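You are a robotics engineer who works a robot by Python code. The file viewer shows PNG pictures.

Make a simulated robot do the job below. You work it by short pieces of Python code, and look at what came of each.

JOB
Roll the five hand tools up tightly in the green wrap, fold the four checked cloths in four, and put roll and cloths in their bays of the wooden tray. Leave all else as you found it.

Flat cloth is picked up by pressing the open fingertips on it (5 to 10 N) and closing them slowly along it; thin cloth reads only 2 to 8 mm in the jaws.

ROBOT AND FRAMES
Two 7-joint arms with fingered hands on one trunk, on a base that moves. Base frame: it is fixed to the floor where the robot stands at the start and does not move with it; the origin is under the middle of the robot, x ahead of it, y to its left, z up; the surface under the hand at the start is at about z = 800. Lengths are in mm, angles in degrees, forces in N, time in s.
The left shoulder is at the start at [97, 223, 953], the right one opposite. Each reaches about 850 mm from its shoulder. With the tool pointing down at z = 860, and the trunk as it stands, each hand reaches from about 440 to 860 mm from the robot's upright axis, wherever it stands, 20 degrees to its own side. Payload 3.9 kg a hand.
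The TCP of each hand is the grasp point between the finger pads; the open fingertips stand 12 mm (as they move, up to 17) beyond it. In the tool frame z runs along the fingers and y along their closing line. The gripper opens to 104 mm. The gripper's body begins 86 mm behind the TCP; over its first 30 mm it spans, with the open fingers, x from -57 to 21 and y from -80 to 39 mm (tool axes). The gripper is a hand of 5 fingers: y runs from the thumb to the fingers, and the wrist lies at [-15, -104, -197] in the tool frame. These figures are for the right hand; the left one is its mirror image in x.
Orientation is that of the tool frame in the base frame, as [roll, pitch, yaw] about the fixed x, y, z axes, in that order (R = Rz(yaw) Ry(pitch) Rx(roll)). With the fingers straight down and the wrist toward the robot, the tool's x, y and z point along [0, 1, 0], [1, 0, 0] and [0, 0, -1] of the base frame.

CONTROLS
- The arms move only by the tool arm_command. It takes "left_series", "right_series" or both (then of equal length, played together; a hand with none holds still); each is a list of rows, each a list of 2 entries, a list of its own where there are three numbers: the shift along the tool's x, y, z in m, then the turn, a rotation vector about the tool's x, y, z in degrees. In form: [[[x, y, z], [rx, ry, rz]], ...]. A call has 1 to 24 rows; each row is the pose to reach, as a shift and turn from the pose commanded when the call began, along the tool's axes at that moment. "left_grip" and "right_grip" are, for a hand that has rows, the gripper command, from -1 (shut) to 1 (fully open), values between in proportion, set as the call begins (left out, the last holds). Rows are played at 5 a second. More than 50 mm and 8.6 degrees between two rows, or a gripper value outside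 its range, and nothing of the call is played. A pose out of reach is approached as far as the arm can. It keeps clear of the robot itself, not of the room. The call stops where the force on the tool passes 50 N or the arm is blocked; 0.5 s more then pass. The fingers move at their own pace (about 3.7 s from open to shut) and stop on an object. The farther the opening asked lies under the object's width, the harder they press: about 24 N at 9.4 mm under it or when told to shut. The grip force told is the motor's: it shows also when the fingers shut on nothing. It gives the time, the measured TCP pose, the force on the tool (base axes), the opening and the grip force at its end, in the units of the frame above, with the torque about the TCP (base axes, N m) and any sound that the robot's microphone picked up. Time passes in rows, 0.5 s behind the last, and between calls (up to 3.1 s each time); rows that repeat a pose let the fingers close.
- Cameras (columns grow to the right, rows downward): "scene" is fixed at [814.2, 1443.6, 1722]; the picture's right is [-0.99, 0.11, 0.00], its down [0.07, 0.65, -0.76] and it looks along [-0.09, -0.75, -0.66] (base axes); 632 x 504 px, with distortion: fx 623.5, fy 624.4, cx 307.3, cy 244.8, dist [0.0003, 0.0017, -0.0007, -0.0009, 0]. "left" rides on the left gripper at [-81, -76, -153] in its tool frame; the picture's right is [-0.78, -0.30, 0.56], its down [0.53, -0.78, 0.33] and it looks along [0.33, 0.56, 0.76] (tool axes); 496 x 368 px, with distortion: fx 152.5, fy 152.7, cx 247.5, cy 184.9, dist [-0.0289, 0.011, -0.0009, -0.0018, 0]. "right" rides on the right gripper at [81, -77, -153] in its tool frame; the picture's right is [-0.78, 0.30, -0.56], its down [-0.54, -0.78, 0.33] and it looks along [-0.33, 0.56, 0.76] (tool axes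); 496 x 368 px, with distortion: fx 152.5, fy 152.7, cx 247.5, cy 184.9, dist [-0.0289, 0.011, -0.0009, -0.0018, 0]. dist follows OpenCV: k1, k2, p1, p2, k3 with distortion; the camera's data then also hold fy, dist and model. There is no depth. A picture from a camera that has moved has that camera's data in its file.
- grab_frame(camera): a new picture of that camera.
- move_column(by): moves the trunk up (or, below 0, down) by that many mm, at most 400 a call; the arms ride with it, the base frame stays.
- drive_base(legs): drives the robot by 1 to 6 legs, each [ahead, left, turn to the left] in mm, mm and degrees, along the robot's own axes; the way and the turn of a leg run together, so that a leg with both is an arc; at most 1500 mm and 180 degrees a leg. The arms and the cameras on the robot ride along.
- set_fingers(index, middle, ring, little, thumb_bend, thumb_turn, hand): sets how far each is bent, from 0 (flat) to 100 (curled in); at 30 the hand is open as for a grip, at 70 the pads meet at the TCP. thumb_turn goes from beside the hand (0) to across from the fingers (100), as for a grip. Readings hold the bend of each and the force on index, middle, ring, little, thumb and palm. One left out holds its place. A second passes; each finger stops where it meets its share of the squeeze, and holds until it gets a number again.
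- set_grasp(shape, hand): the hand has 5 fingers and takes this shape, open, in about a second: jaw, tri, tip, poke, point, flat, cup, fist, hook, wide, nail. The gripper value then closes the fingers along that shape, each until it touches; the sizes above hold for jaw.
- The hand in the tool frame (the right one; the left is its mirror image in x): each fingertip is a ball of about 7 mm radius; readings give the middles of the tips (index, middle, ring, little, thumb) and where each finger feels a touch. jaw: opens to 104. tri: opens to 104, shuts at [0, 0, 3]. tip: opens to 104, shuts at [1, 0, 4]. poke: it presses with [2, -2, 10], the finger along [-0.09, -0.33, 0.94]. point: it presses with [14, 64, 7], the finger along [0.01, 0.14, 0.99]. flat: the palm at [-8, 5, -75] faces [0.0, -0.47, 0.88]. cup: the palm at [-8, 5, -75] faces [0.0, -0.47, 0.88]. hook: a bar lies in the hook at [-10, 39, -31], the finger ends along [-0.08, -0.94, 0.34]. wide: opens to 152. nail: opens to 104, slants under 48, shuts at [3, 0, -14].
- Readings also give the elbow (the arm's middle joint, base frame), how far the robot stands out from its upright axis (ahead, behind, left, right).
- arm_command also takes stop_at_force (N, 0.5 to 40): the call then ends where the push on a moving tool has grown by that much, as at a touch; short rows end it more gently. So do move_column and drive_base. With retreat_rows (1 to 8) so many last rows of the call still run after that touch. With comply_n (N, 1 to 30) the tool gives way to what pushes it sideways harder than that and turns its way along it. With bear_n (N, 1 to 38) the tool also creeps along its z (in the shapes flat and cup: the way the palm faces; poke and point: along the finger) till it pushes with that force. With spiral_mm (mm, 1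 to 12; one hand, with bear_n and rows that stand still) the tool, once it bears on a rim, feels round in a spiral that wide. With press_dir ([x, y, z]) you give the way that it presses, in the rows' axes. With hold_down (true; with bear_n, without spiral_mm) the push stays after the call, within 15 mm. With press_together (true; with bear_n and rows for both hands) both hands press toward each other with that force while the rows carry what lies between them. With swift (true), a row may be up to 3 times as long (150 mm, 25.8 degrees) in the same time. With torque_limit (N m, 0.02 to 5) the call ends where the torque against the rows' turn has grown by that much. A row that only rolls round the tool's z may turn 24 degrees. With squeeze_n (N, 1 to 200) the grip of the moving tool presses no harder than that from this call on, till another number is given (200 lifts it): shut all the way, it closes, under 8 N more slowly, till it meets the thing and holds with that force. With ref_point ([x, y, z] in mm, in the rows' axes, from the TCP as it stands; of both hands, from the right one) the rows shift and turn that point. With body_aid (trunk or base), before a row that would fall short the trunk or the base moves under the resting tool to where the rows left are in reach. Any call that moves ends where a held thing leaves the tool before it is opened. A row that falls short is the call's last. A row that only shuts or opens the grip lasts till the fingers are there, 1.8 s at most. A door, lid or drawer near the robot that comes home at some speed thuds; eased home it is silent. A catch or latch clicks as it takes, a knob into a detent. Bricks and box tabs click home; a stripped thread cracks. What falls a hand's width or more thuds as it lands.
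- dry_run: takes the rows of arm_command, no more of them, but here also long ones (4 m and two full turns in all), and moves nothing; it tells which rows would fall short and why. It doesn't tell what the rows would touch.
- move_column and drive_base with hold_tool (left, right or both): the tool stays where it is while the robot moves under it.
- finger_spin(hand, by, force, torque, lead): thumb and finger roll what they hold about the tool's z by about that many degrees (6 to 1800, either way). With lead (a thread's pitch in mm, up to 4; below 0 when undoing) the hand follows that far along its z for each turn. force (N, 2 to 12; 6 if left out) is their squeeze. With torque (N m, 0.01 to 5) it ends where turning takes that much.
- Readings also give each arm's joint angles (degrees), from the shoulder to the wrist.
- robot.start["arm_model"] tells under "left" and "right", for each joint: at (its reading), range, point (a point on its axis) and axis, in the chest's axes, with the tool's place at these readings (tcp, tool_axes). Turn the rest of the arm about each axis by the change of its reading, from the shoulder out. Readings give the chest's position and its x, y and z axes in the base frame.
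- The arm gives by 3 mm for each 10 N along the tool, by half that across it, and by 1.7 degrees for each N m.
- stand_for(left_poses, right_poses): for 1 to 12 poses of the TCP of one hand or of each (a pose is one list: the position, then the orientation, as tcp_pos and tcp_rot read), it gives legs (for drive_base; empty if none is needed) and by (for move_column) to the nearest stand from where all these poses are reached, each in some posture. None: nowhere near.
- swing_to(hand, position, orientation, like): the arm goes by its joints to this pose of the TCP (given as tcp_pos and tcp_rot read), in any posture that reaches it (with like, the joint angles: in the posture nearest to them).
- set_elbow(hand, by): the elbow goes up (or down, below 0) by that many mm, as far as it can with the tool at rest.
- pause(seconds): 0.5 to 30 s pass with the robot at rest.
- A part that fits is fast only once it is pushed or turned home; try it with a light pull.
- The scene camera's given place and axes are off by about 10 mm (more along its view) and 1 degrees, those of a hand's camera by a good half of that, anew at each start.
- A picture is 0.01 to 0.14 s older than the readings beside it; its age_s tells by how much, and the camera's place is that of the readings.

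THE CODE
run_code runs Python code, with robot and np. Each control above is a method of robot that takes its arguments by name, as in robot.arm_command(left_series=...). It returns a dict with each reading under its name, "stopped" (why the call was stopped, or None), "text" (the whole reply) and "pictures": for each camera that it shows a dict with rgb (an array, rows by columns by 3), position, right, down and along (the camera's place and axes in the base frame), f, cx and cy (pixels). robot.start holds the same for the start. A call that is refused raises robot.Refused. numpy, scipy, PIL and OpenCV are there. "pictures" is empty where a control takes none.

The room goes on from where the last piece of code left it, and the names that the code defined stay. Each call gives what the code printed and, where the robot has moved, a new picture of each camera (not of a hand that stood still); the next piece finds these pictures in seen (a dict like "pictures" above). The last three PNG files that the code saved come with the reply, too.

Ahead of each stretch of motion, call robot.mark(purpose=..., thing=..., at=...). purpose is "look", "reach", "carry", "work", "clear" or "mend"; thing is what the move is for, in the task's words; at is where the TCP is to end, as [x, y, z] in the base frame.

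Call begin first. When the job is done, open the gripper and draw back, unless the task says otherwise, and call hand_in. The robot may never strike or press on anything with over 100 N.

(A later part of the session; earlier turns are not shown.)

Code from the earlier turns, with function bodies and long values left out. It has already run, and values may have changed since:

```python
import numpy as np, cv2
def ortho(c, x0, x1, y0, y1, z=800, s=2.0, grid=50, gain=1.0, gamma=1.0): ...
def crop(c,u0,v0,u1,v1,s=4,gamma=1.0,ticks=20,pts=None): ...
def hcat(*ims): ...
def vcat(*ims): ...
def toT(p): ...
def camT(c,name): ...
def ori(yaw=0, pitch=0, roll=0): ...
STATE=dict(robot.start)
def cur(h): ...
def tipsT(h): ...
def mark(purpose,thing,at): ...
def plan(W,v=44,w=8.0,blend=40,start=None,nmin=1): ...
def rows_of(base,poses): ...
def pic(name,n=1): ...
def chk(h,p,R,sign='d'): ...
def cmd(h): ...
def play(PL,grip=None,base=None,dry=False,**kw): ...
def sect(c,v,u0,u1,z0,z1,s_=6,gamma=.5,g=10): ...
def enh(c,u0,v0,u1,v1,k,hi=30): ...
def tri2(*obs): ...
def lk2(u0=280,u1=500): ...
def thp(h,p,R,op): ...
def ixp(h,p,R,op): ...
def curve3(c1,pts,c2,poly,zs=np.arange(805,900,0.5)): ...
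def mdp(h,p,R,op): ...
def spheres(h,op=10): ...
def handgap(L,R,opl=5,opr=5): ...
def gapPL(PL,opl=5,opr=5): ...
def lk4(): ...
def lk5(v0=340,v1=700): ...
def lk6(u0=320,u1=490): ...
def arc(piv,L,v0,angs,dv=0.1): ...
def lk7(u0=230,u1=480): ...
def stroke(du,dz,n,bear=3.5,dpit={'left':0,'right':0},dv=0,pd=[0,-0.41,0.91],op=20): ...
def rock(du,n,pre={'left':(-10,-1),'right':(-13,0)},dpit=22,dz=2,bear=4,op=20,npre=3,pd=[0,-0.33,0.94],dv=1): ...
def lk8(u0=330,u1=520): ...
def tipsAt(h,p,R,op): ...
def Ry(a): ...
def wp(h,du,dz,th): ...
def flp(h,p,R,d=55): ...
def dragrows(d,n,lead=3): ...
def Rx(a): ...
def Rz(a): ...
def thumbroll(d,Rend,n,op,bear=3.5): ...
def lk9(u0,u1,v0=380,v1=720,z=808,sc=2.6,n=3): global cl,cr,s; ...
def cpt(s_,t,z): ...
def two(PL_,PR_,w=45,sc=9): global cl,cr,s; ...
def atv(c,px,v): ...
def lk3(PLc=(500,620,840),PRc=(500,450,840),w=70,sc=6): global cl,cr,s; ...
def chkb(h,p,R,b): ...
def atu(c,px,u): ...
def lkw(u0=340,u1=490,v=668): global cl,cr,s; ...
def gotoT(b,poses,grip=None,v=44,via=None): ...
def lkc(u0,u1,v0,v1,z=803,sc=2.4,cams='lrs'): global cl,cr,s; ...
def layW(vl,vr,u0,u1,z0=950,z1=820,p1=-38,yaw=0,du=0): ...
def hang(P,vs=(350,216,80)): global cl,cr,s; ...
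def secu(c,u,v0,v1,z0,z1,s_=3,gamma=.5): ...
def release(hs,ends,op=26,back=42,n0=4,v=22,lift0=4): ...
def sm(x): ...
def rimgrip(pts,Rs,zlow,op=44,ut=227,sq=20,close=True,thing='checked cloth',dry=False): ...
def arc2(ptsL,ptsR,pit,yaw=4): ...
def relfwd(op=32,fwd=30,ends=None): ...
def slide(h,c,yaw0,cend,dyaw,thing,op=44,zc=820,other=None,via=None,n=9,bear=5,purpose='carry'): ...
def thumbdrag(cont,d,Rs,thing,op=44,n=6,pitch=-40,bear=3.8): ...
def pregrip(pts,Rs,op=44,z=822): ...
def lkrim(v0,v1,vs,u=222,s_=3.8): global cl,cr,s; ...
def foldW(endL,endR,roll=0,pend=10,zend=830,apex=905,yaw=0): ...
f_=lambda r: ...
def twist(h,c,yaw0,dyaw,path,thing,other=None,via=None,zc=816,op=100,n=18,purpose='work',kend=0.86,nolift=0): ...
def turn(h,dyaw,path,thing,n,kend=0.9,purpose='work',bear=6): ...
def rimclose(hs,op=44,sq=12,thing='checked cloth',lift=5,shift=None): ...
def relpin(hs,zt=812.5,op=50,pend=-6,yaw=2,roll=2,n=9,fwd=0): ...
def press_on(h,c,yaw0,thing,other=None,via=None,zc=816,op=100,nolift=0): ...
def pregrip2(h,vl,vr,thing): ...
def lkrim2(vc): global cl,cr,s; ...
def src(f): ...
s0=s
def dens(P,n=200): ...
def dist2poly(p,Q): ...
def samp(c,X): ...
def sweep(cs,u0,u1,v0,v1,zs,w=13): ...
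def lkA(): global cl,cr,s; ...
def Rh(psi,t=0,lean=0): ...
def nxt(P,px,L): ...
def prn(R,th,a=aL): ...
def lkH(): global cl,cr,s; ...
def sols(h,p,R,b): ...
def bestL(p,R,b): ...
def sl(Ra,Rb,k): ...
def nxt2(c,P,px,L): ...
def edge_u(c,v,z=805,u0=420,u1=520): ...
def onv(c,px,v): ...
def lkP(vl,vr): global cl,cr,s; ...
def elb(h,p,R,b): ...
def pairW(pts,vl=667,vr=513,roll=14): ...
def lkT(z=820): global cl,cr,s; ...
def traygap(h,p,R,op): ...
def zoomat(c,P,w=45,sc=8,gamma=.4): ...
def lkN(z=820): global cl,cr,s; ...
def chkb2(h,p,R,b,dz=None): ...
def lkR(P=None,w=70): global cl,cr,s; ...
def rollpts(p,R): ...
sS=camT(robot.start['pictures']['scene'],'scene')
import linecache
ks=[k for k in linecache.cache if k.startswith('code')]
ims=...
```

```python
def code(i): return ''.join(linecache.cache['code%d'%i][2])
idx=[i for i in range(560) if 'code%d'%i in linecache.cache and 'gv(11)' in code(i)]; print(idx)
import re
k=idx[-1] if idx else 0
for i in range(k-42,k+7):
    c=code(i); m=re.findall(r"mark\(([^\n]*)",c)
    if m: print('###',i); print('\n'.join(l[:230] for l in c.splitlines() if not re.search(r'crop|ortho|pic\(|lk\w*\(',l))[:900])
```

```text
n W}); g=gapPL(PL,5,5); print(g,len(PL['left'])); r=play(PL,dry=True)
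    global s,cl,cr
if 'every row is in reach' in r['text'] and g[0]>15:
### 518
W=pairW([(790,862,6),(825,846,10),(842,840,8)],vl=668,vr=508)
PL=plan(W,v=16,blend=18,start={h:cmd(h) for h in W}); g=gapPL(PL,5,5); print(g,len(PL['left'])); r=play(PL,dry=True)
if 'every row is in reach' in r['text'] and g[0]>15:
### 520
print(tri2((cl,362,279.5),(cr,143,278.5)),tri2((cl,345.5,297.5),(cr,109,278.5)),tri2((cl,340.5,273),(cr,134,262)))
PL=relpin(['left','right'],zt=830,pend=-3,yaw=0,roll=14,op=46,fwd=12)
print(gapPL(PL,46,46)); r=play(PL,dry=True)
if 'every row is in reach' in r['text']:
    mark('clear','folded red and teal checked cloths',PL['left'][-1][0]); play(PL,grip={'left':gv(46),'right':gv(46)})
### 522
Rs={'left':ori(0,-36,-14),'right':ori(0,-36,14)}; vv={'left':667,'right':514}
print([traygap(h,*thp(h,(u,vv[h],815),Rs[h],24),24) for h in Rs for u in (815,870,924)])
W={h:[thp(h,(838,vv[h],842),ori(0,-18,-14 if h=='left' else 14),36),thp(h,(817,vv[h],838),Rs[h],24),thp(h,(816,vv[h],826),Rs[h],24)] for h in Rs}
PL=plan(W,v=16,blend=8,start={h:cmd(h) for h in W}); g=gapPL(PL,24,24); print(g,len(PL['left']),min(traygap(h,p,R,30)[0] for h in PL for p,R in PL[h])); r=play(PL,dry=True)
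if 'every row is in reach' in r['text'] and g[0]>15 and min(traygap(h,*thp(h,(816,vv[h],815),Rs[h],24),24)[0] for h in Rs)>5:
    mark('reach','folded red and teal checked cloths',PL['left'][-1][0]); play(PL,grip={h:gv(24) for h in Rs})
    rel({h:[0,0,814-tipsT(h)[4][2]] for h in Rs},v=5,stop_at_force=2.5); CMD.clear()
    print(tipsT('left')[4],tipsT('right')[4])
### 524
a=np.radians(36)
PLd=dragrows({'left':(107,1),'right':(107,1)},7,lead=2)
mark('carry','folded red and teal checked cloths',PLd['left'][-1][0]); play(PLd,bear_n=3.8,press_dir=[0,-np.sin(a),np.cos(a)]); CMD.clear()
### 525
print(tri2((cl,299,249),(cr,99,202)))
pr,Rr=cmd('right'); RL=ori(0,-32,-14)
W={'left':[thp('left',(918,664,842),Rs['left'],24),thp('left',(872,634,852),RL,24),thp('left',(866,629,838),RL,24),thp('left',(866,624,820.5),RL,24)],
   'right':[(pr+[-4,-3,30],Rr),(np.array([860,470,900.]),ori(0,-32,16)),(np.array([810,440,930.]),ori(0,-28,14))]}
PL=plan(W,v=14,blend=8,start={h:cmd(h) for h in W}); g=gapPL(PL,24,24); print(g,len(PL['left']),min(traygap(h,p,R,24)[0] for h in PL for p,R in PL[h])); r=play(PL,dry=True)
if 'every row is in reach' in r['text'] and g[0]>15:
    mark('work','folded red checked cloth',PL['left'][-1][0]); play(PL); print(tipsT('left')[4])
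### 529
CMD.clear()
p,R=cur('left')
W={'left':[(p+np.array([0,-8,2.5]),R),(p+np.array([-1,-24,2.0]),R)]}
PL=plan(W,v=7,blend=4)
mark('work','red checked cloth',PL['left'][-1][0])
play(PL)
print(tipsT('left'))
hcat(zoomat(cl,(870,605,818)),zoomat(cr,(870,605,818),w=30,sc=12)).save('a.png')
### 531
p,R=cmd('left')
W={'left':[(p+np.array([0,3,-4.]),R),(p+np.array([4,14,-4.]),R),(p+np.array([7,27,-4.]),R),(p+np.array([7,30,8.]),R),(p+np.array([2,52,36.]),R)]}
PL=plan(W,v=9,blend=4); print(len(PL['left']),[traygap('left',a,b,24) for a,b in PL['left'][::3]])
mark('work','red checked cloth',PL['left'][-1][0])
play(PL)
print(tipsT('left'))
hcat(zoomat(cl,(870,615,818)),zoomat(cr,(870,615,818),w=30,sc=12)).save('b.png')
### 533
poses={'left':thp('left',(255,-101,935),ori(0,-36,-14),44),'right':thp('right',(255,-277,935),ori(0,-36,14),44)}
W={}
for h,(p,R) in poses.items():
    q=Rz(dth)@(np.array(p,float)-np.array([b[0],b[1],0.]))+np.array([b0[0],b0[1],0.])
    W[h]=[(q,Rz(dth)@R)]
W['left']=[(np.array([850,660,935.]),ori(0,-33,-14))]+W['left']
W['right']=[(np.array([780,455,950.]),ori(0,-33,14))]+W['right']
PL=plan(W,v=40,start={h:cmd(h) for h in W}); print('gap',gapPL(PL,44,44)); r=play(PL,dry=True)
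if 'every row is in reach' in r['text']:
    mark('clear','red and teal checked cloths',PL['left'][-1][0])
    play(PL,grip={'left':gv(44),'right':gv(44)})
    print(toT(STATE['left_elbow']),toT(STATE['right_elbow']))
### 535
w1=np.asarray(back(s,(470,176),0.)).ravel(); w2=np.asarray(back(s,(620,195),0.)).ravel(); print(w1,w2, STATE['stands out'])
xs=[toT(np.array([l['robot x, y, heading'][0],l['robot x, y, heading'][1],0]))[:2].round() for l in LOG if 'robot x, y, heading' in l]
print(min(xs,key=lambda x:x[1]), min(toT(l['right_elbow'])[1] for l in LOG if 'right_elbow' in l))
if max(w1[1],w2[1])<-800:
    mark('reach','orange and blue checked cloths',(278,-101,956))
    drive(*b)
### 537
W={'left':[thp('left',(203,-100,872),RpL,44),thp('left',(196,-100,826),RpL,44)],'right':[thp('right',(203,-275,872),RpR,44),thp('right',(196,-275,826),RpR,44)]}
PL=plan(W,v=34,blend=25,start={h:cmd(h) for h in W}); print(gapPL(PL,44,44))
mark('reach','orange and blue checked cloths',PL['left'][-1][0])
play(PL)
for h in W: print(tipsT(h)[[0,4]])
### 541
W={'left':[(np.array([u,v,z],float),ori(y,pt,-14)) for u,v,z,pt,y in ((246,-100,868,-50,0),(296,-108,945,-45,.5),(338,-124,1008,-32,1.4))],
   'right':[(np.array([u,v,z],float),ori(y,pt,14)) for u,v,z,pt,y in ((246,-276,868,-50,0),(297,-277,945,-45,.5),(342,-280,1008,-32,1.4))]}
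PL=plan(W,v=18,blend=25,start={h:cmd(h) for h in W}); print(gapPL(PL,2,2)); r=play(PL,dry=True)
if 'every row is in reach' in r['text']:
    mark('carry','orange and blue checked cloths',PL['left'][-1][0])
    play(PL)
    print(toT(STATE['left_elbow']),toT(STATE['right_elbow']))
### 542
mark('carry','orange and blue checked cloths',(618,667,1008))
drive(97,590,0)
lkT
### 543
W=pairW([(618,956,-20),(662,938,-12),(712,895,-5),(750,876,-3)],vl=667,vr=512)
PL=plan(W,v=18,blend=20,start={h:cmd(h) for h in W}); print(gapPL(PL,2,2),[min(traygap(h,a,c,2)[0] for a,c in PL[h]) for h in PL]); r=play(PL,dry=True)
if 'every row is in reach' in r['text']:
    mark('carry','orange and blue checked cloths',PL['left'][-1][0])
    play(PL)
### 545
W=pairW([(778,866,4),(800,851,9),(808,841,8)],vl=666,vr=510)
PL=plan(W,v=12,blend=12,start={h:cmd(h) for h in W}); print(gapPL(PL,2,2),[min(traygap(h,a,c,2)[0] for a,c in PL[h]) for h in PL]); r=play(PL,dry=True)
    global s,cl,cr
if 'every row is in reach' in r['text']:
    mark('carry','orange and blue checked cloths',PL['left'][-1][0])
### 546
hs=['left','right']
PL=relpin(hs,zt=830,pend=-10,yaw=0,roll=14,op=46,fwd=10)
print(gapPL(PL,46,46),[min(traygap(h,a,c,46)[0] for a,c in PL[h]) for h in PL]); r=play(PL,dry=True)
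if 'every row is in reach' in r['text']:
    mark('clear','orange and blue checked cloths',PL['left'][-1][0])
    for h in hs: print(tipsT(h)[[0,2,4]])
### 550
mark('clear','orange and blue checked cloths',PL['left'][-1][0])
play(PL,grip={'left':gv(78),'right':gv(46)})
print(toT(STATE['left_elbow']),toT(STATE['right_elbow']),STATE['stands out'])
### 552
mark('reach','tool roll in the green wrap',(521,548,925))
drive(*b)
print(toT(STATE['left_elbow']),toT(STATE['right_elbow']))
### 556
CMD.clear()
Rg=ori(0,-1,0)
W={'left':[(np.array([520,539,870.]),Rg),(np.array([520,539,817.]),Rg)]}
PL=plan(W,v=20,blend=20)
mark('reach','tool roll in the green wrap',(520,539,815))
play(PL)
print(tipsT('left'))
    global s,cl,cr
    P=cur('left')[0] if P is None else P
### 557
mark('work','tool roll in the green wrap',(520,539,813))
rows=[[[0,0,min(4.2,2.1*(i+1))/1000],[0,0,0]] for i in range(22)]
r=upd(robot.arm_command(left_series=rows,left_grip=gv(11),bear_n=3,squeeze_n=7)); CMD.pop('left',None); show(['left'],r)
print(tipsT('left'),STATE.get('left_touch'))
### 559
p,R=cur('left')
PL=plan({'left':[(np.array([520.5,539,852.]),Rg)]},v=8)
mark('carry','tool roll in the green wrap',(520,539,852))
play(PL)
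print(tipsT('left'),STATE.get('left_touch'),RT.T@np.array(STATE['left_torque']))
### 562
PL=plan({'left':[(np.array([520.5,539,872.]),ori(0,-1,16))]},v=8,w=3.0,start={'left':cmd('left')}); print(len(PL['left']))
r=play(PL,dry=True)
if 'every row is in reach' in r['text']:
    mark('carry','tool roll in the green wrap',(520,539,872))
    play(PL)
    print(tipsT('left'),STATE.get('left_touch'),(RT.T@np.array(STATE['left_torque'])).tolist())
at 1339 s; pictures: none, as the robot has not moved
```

```python
print(idx); k=[i for i in idx if i<500][-1]
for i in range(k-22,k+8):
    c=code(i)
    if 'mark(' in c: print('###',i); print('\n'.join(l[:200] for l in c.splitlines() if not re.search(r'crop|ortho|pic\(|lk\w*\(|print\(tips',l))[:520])
```

```text
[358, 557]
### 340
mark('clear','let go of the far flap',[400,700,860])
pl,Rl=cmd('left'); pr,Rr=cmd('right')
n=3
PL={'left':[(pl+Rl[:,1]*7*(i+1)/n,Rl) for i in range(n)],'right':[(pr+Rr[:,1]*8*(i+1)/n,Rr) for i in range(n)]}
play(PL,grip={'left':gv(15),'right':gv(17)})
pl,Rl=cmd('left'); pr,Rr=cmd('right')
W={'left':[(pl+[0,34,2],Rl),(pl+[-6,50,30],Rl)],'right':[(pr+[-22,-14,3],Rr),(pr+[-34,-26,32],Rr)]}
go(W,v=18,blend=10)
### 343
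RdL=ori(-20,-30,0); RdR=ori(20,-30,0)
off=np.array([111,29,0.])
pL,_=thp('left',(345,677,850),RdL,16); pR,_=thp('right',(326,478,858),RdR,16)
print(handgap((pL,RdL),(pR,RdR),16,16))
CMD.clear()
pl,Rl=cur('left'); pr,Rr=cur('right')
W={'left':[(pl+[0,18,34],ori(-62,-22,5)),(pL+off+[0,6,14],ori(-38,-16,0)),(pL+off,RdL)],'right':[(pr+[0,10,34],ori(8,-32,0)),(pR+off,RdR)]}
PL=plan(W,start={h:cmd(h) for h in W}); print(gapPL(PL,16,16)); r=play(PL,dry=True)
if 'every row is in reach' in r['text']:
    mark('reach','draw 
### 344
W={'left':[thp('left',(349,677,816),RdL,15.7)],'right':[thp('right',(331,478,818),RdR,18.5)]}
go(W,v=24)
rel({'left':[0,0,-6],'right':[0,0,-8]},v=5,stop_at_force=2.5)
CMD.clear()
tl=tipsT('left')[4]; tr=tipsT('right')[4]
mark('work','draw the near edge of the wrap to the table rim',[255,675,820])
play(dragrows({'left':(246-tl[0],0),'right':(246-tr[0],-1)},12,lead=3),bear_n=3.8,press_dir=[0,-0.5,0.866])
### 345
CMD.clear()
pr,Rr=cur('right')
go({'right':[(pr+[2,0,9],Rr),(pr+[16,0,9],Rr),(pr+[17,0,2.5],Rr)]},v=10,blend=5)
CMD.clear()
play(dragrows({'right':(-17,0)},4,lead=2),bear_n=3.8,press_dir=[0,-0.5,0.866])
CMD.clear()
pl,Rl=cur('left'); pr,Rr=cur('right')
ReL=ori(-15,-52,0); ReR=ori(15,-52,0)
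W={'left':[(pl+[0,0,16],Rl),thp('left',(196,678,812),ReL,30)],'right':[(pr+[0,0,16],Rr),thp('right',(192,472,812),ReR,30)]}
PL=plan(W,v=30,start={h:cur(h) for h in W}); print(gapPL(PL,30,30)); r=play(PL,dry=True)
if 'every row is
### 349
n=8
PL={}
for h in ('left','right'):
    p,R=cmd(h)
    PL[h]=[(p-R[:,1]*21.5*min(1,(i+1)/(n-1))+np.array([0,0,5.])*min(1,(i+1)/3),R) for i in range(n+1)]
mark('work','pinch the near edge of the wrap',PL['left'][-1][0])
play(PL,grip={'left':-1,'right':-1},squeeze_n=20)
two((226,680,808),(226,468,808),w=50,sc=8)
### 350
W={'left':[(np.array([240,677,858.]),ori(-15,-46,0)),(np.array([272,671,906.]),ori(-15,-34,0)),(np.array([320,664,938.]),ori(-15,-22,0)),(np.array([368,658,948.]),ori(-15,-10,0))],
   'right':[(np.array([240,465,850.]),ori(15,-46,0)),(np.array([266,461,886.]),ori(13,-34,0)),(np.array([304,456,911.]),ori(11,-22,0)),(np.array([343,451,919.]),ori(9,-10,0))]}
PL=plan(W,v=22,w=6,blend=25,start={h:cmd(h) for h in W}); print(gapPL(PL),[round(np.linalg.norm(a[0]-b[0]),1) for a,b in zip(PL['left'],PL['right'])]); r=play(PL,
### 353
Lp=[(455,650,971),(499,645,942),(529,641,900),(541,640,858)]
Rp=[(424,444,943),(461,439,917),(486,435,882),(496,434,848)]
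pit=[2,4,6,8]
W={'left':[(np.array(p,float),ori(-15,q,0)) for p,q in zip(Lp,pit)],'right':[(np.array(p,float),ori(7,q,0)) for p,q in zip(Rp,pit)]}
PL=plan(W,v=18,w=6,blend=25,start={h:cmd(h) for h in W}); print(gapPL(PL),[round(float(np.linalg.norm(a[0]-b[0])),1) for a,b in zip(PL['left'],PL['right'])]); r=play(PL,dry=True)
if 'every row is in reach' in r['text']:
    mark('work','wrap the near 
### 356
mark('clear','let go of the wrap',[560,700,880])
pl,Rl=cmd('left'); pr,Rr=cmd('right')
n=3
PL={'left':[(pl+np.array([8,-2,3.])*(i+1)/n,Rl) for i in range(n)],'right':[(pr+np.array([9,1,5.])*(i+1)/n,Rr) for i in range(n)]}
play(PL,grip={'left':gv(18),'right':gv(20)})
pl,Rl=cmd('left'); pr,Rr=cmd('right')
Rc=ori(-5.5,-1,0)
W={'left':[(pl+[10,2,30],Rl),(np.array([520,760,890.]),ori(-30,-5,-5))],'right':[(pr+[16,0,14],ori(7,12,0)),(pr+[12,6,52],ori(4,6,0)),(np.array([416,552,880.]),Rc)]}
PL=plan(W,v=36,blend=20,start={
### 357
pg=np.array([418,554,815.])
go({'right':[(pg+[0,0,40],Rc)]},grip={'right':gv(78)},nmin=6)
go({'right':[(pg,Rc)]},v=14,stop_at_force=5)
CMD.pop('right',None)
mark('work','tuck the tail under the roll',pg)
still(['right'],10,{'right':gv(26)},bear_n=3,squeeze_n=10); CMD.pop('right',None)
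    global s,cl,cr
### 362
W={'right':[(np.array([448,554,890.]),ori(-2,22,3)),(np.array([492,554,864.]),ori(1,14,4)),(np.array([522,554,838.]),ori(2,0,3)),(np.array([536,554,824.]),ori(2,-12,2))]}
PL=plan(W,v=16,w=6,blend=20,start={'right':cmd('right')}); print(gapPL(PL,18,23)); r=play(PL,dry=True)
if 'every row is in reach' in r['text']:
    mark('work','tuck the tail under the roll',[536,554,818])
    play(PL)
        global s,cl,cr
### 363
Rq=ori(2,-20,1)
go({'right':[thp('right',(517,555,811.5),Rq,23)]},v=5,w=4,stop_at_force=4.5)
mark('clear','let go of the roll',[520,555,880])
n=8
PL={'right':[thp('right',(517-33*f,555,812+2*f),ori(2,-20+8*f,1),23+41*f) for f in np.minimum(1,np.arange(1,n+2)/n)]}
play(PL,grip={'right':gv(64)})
at 1339 s; pictures: none, as the robot has not moved
```

```python
Rq=ori(-70,-42,0)
for T_ in ((508,694,830),(519,664,815),(530,633,815)):
    p,R=thp('left',T_,Rq,80); S=spheres('left',80); X=p+S[:,:3]@R.T
    print(T_,p.round(),chk('left',p,R),traygap('left',p,R,80),'low',np.round(np.sort(X[:,2]-S[:,3])[:6]),np.argsort(X[:,2]-S[:,3])[:6],'tips',X[[0,5,10]].round().tolist())
p,R=cur('left')
W={'left':[(np.array([574,546,868.]),ori(-3,-1,0)),(np.array([560,610,895.]),ori(-32,-14,0)),thp('left',(504,700,858),ori(-66,-38,0),80),thp('left',(508,694,828),Rq,80)]}
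PL=plan(W,v=32,w=7,blend=25,start={'left':cmd('left')}); r=play(PL,dry=True)
for a,c in PL['left']:
    X=a+spheres('left',80)[:,:3]@c.T; print(X[[0,5,10,29]].round().astype(int).tolist())
```

```text
(508, 694, 830) [520. 662. 864.] (6, array([-33.,  45.,  12., 138.,  84., -21., -41.]), array([ 283., 1109.,  930.])) (105.6, 0, 15) low [822. 827. 838. 857. 884. 885.] [29 30 31 32 33  0] tips [[525.0, 624.0, 893.0], [543.0, 630.0, 893.0], [559.0, 639.0, 896.0]]
(519, 664, 815) [531. 632. 849.] (9, array([-23.,  49.,  -1., 134.,  68., -16., -27.]), array([ 323., 1098.,  923.])) (89.7, 0, 15) low [807. 812. 823. 842. 869. 870.] [29 30 31 32 33  0] tips [[536.0, 594.0, 878.0], [554.0, 600.0, 878.0], [570.0, 609.0, 881.0]]
(530, 633, 815) [542. 601. 849.] (12, array([-11.,  53., -13., 132.,  43., -14.,   1.]), array([ 369., 1084.,  923.])) (79.4, 0, 15) low [807. 812. 823. 842. 869. 870.] [29 30 31 32 33  0] tips [[547.0, 563.0, 878.0], [565.0, 569.0, 878.0], [581.0, 578.0, 881.0]]
dry 15 left hand would fall short: row 7, 8, 9, 10, 11, 12, 13, 14, 15 (row 7: joint 4 at its end (1 is at the shoulder); short by 6.0 mm and 2.0 degrees; another posture of the arm reaches the last pose; with body_aid the robot looks for a place from which the rows are in reach)
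left fingertips at the last pose, as now bent (base frame): [[694.0, 432.0, 890.0], [712.0, 433.0, 890.0], [729.0, 435.0, 894.0], [743.0, 446.0, 905.0], [698.0, 504.0, 827.0]]
[[623, 532, 830], [624, 551, 830], [624, 569, 834], [527, 544, 830]]
[[621, 539, 859], [622, 558, 859], [623, 576, 863], [525, 552, 858]]
[[618, 544, 871], [620, 563, 871], [623, 581, 875], [524, 566, 866]]
[[613, 552, 880], [618, 570, 880], [622, 588, 884], [523, 583, 871]]
[[608, 561, 888], [614, 578, 888], [620, 595, 891], [521, 601, 874]]
[[601, 570, 895], [610, 587, 895], [617, 603, 899], [521, 619, 877]]
[[593, 578, 900], [603, 594, 900], [612, 610, 904], [519, 635, 877]]
[[584, 585, 905], [596, 600, 904], [606, 615, 908], [517, 647, 876]]
[[574, 592, 908], [587, 606, 907], [599, 620, 910], [514, 659, 872]]
[[563, 600, 910], [578, 612, 910], [590, 625, 913], [511, 670, 869]]
[[552, 608, 912], [568, 619, 912], [581, 631, 915], [509, 680, 865]]
[[542, 615, 914], [558, 625, 913], [573, 636, 916], [508, 688, 861]]
[[533, 621, 913], [550, 629, 913], [566, 639, 917], [508, 694, 856]]
[[526, 625, 901], [544, 632, 901], [560, 641, 904], [507, 696, 839]]
[[525, 624, 891], [543, 630, 891], [559, 639, 894], [508, 694, 828]]
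at 1339 s; pictures: scene
```

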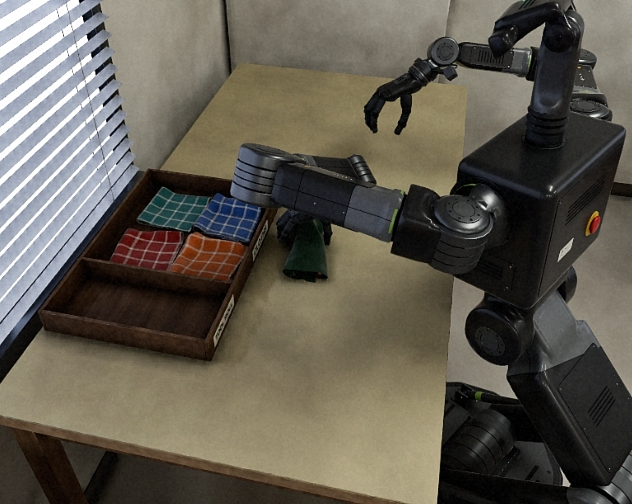

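```python
Rq=ori(-97,-42,0)
for T_ in ((518,694,830),(521,664,815),(530,633,815)):
    p,R=thp('left',T_,Rq,80)
    print(T_,p.round(),chk('left',p,R),traygap('left',p,R,80))
W={'left':[(np.array([575,546,868.]),ori(-3,-1,0)),(np.array([580,600,900.]),ori(-40,-12,0)),thp('left',(535,696,862),ori(-90,-36,0),80),thp('left',(519,694,828),Rq,80)]}
PL=plan(W,v=34,w=8,blend=25,start={'left':cmd('left')}); r=play(PL,dry=True); print(min(traygap('left',a,c,80)[0] for a,c in PL['left']))
for a,c in PL['left']:
    X=a+spheres('left',80)[:,:3]@c.T; print(X[[0,5,10,29]].round().astype(int).tolist())
```

```text
(518, 694, 830) [514. 661. 864.] (21, array([-16.,  50.,   8., 122., 120., -50., -72.]), array([ 350., 1089.,  921.])) (99.5, 0, 28)
(521, 664, 815) [517. 631. 849.] (23, array([ -9.,  51.,  -2., 120., 118., -45., -72.]), array([ 372., 1076.,  916.])) (88.8, 0, 28)
(530, 633, 815) [526. 600. 849.] (25, array([  1.,  52., -13., 118., 116., -40., -70.]), array([ 403., 1061.,  917.])) (81.2, 0, 28)
dry 16 left hand would fall short: row 13, 14, 15, 16 (row 13: the arm can't take that pose from this posture; short by 7.0 mm and 6.0 degrees; another posture of the arm reaches the last pose; with body_aid the robot looks for a place from which the rows are in reach)
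left fingertips at the last pose, as now bent (base frame): [[672.0, 439.0, 890.0], [688.0, 431.0, 890.0], [705.0, 426.0, 894.0], [722.0, 428.0, 905.0], [708.0, 500.0, 827.0]]
30.7
[[623, 532, 832], [624, 551, 832], [625, 569, 836], [528, 544, 831]]
[[623, 540, 863], [624, 559, 863], [625, 577, 866], [528, 554, 862]]
[[622, 542, 873], [626, 560, 873], [629, 578, 877], [529, 568, 868]]
[[620, 546, 882], [626, 564, 882], [632, 581, 886], [532, 584, 874]]
[[618, 551, 891], [626, 568, 890], [634, 585, 894], [536, 600, 878]]
[[613, 557, 898], [624, 573, 898], [633, 589, 901], [539, 616, 882]]
[[606, 564, 903], [619, 578, 903], [630, 592, 907], [540, 631, 883]]
[[597, 569, 907], [611, 582, 907], [624, 595, 910], [541, 643, 882]]
[[587, 575, 910], [602, 586, 909], [616, 598, 912], [540, 654, 879]]
[[575, 582, 912], [592, 591, 911], [607, 601, 914], [539, 664, 875]]
[[562, 590, 914], [580, 597, 913], [597, 605, 916], [538, 674, 872]]
[[550, 599, 915], [569, 603, 914], [586, 609, 917], [537, 682, 868]]
[[538, 607, 915], [557, 609, 915], [575, 613, 918], [537, 688, 864]]
[[525, 615, 913], [544, 615, 913], [562, 617, 916], [534, 693, 856]]
[[510, 622, 899], [529, 620, 899], [547, 621, 902], [524, 695, 838]]
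[[503, 623, 891], [521, 621, 891], [540, 622, 894], [519, 694, 828]]
at 1339 s; pictures: scene
```

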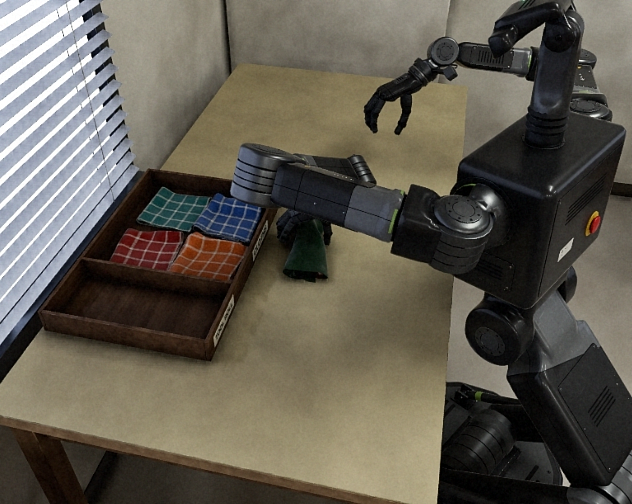

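```python
def tryW(W,v=34,w=8,blend=25,h='left'):
    PL=plan({h:W},v=v,w=w,blend=blend,start={h:cmd(h)}); N=len(PL[h]); idx=np.unique(np.linspace(0,N-1,min(N,24)).round().astype(int))
    r=robot.dry_run(**{h+'_series':rows_of(cmd(h),[PL[h][i] for i in idx])}); return PL,r['text'].split('\n')[0][:170]
for yaw,pt,rl in ((-97,-42,0),(-97,-34,0),(-97,-36,15),(-97,-36,-15),(-105,-36,0),(-88,-36,10),(-97,-42,20)):
    Rq=ori(yaw,pt,rl)
    for via in ([(np.array([585,600,900.]),ori(-50,-3,0)),(np.array([560,655,900.]),ori(yaw+5,-12,rl/2))],[(np.array([600,590,905.]),ori(-45,-10,0)),(np.array([590,660,905.]),ori(yaw+5,-25,rl))]):
        W=[(np.array([575,546,868.]),ori(-3,-1,0))]+via+[thp('left',(519,694,828),Rq,80),thp('left',(521,664,815),Rq,80),thp('left',(530,630,815),Rq,80)]
        PL,t=tryW(W); print(yaw,pt,rl,len(PL['left']),t)
```

```text
-97 -42 0 20 every row is in reach
-97 -42 0 19 left hand would fall short: row 15 (row 15: joint 5 at its end (1 is at the shoulder); short by 6.0 mm and 1.0 degrees; another posture of the arm reaches the last pose; 
-97 -34 0 19 every row is in reach
-97 -34 0 19 every row is in reach
-97 -36 15 20 left hand would fall short: row 16 (row 16: the arm can't take that pose from this posture; short by 4.0 mm and 1.0 degrees; another posture of the arm reaches the last p
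-97 -36 15 19 left hand would fall short: row 16, 17, 18, 19 (row 16: joint 3, 5 at its end (1 is at the shoulder); short by 33.0 mm and 5.0 degrees; another posture of the arm reaches
-97 -36 -15 20 every row is in reach
-97 -36 -15 20 every row is in reach
-105 -36 0 21 every row is in reach
-105 -36 0 20 every row is in reach
-88 -36 10 19 left hand would fall short: row 15 (row 15: the arm can't take that pose from this posture; short by 3.0 mm and 1.0 degrees; another posture of the arm reaches the last p
-88 -36 10 18 left hand would fall short: row 14, 15, 16, 17, 18 (row 14: the arm can't take that pose from this posture; short by 6.0 mm and 1.0 degrees; another posture of the arm re
-97 -42 20 20 every row is in reach
-97 -42 20 19 every row is in reach
at 1339 s; pictures: scene
```

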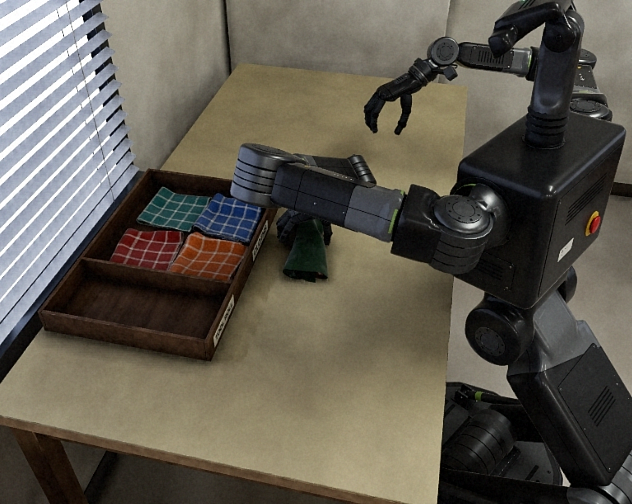

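```python
Rq=ori(-98,-38,-12)
W=[(np.array([575,546,868.]),ori(-3,-1,0)),(np.array([585,600,900.]),ori(-50,-3,-3)),(np.array([545,660,895.]),ori(-94,-18,-9))]
PL,t=tryW(W+[thp('left',(519,694,828),Rq,80),thp('left',(521,664,815),Rq,80),thp('left',(530,630,815),Rq,80)]); print(t)
PL,t=tryW(W); print(t,min(traygap('left',a,c,80)[0] for a,c in PL['left']))
if 'every row' in t:
    mark('mend','red tool in the green wrap',PL['left'][-1][0])
    play(PL); print(toT(STATE['left_elbow']))
    s=pic('scene',8); cl=pic('left',14); cr=pic('right',10)
    vcat(hcat(ortho(cl,490,660,400,700,z=815,s=2.5,gamma=.33,grid=20),ortho(cr,490,660,400,700,z=815,s=2.5,gamma=.4,grid=20)),zoomat(cl,(550,630,815),w=70,sc=6,gamma=.33)).save('a.png')
```

```text
every row is in reach
every row is in reach 30.7
left T [544.6 661.3 894.5] ypr [-94. -18.  -9.] F [-0.3  0.1 -0.1] gap 79.1 gf 0.0 ff [0.1, 0.0, 0.0, 0.1, 0.0, 0.0] q [ 104.   82. -115.  122.  131.  -34.  -52.]
[ 489.9 1087.6 1123. ]
at 1343 s; pictures: scene, left, a.png
```

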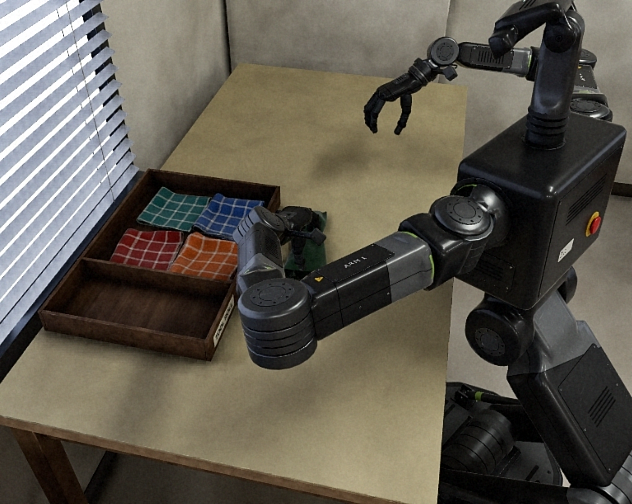

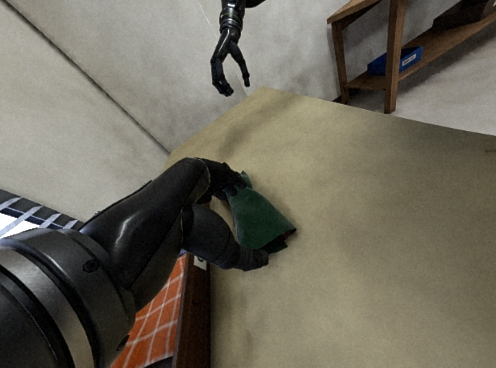

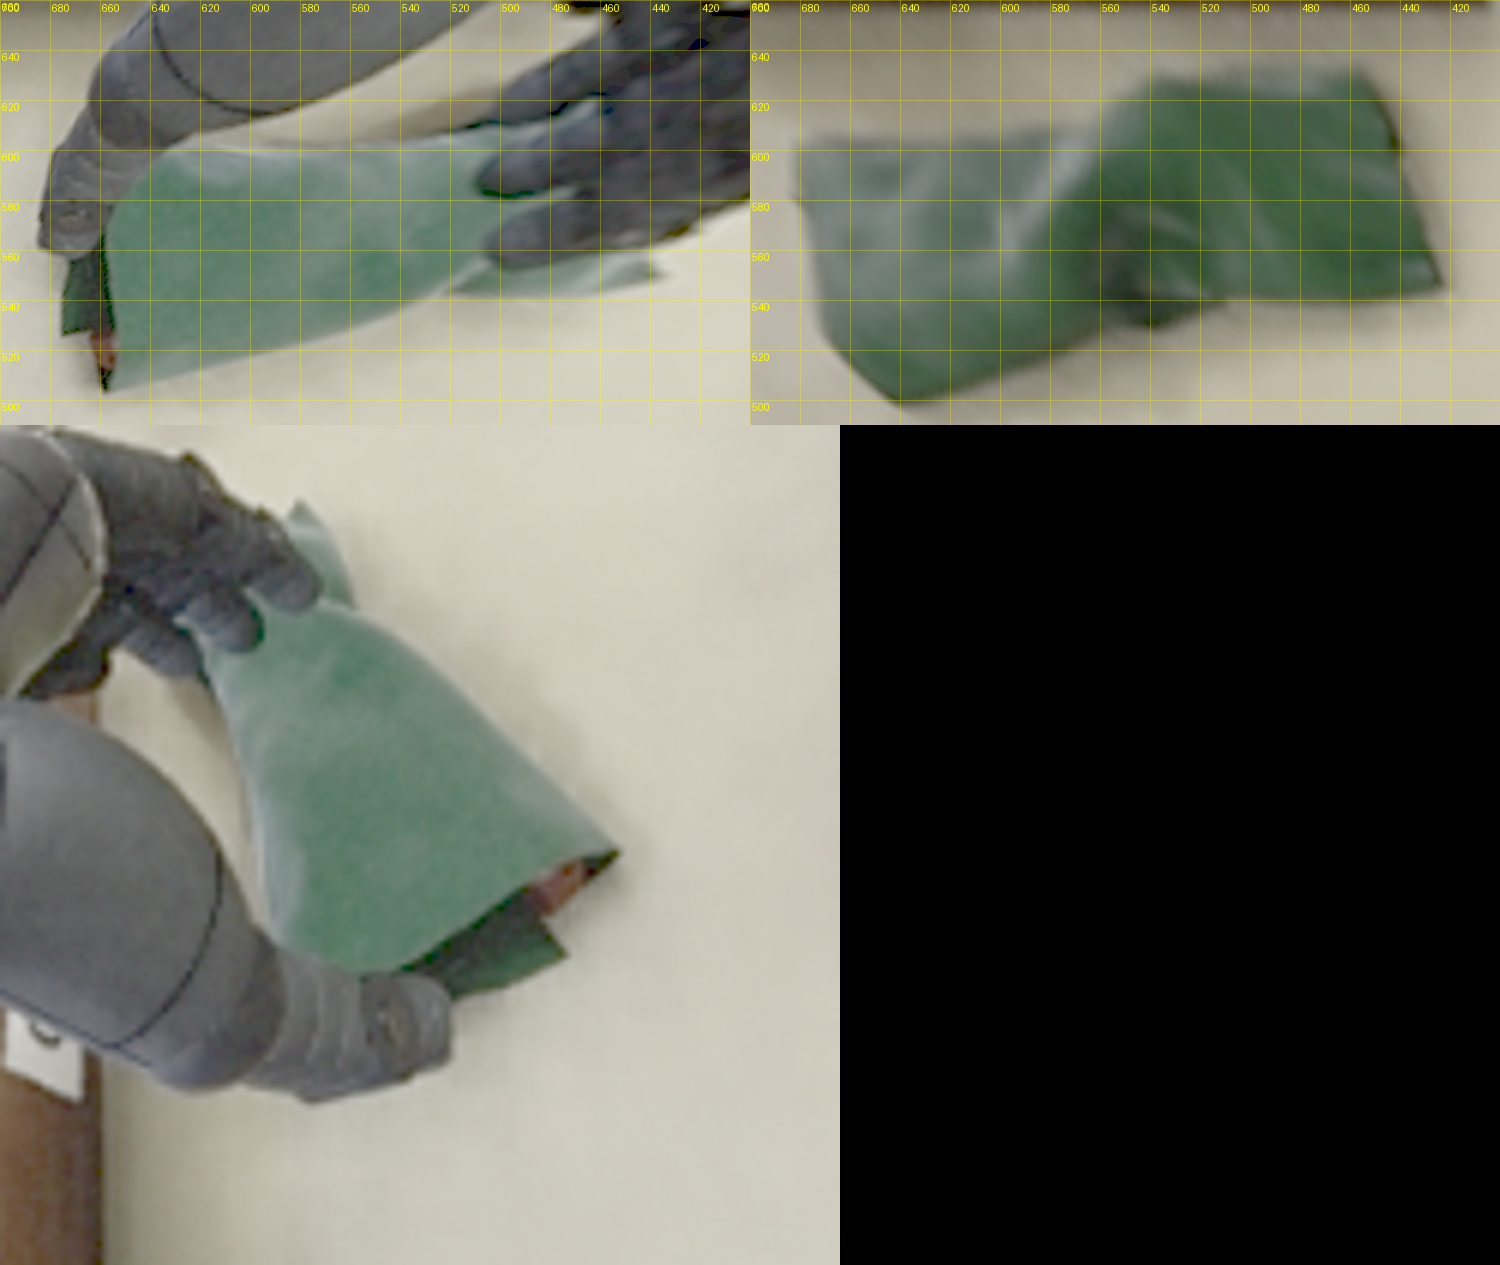

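```python
W=[thp('left',(521,692,840),ori(-97,-34,-11),80),thp('left',(519,686,819),Rq,80)]
PL,t=tryW(W+[thp('left',(521,664,815),Rq,80),thp('left',(530,630,815),Rq,80)]); print(t)
PL,t=tryW(W,v=22); print(t)
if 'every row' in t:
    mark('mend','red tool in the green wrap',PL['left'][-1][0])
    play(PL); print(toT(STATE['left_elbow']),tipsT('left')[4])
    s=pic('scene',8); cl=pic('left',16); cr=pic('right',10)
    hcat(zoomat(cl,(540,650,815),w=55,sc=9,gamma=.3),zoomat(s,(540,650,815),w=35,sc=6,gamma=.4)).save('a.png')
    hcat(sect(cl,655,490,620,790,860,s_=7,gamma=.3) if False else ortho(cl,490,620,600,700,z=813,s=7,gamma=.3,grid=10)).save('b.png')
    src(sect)
```

```text
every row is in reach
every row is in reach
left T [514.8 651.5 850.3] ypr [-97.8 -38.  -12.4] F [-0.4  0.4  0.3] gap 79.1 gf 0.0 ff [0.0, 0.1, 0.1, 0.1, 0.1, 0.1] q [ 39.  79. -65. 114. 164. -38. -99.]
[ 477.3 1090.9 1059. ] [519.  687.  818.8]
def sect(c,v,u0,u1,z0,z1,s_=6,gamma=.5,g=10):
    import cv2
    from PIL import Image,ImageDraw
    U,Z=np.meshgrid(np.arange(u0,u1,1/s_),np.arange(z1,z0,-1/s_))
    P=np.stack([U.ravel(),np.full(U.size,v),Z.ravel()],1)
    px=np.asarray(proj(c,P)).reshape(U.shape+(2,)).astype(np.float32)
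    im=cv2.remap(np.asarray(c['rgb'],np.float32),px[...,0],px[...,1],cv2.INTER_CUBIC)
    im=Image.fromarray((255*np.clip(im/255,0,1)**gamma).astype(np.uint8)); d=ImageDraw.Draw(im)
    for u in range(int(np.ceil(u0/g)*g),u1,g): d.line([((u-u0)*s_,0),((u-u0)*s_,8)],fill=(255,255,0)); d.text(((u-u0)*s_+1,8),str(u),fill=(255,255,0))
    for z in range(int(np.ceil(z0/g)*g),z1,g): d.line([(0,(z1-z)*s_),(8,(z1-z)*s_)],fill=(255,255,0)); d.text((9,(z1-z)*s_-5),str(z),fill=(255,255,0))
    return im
at 1345 s; pictures: scene, left, a.png, b.png
```

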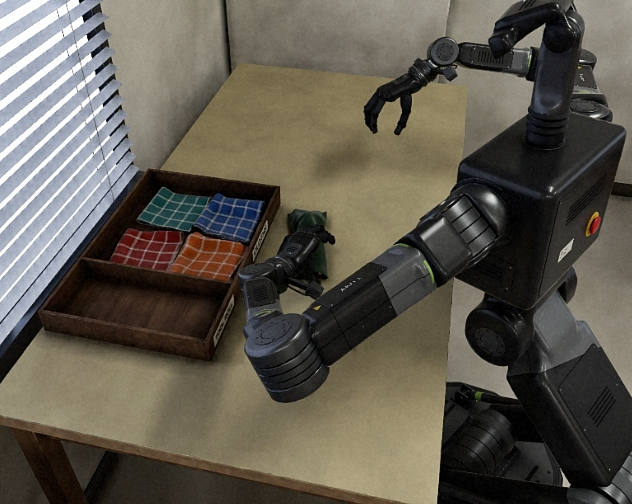

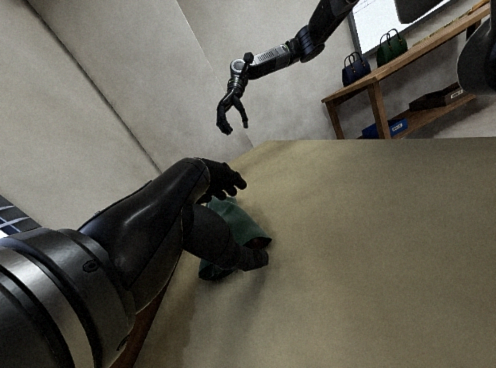

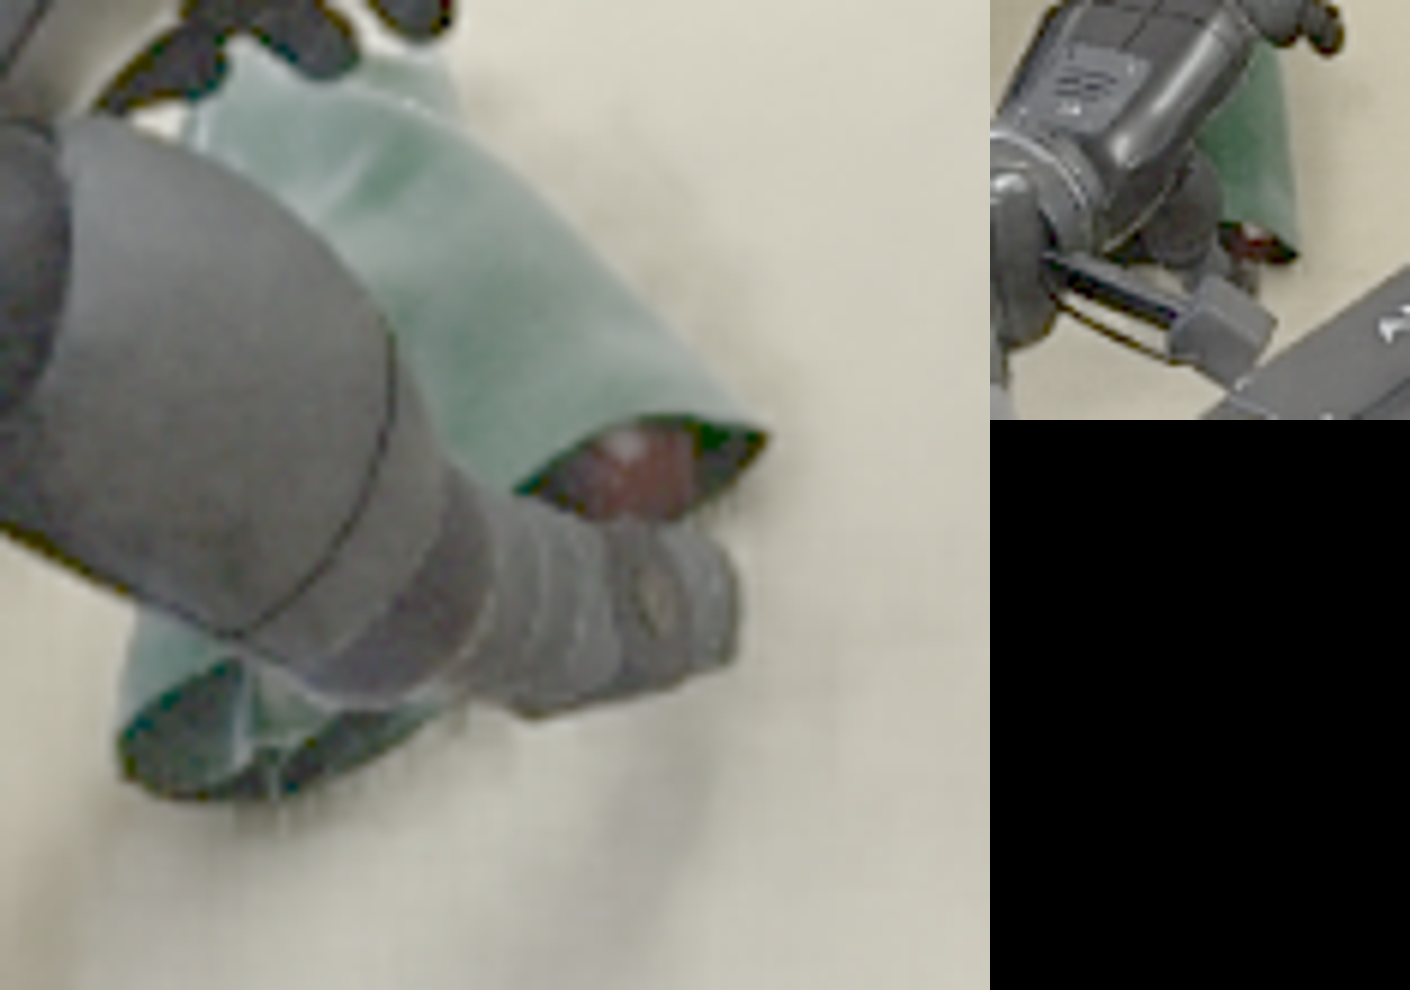

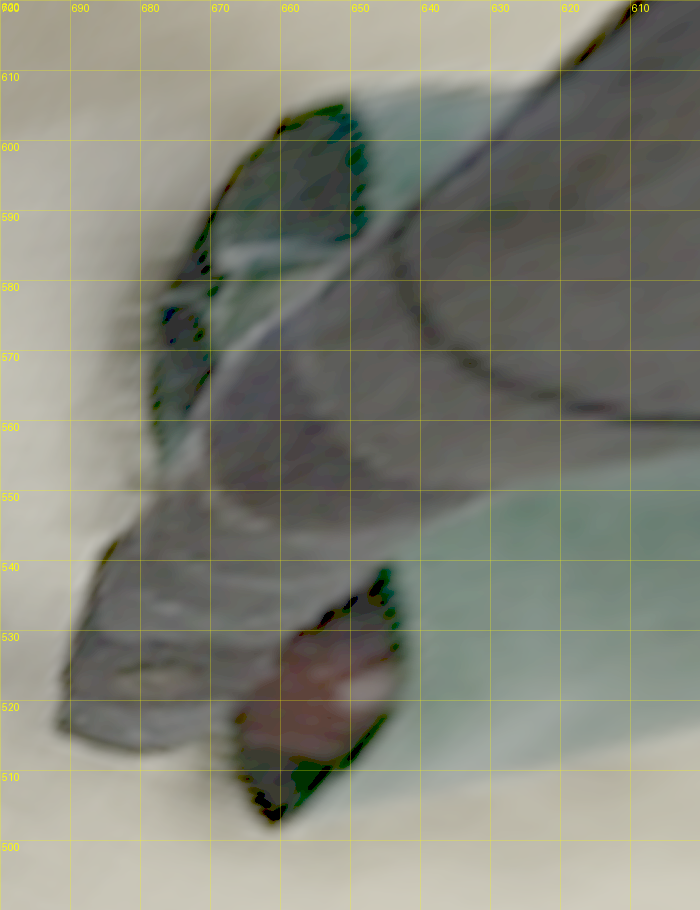

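```python
W=[thp('left',(520,669,815.5),Rq,80),thp('left',(528,639,815.5),Rq,80)]
PL,t=tryW(W,v=7,blend=4); print(t)
if 'every row' in t:
    mark('mend','red tool in the green wrap',PL['left'][-1][0])
    play(PL,stop_at_force=5); print(toT(STATE['left_elbow']),tipsT('left')[4])
    s=pic('scene',8); cl=pic('left',16); cr=pic('right',10)
    hcat(zoomat(cl,(540,640,815),w=55,sc=8,gamma=.3),vcat(zoomat(s,(540,600,815),w=40,sc=6,gamma=.4),zoomat(cr,(560,560,815),w=55,sc=4,gamma=.4))).save('a.png')
    hcat(ortho(cl,490,660,400,700,z=815,s=2.5,gamma=.33,grid=20),ortho(cr,490,660,400,700,z=815,s=2.5,gamma=.4,grid=20)).save('b.png')
```

```text
every row is in reach
left T [523.8 604.4 846.7] ypr [-97.7 -38.  -12.4] F [-0.4  0.9  0.2] gap 79.1 gf 0.1 ff [0.0, 0.0, 0.0, 0.0, 0.3, 0.0] q [ 34.  68. -53. 111. 147. -37. -82.]
[ 487.5 1062.7 1007. ] [527.9 640.  815.2]
at 1347 s; pictures: scene, left, a.png, b.png
```

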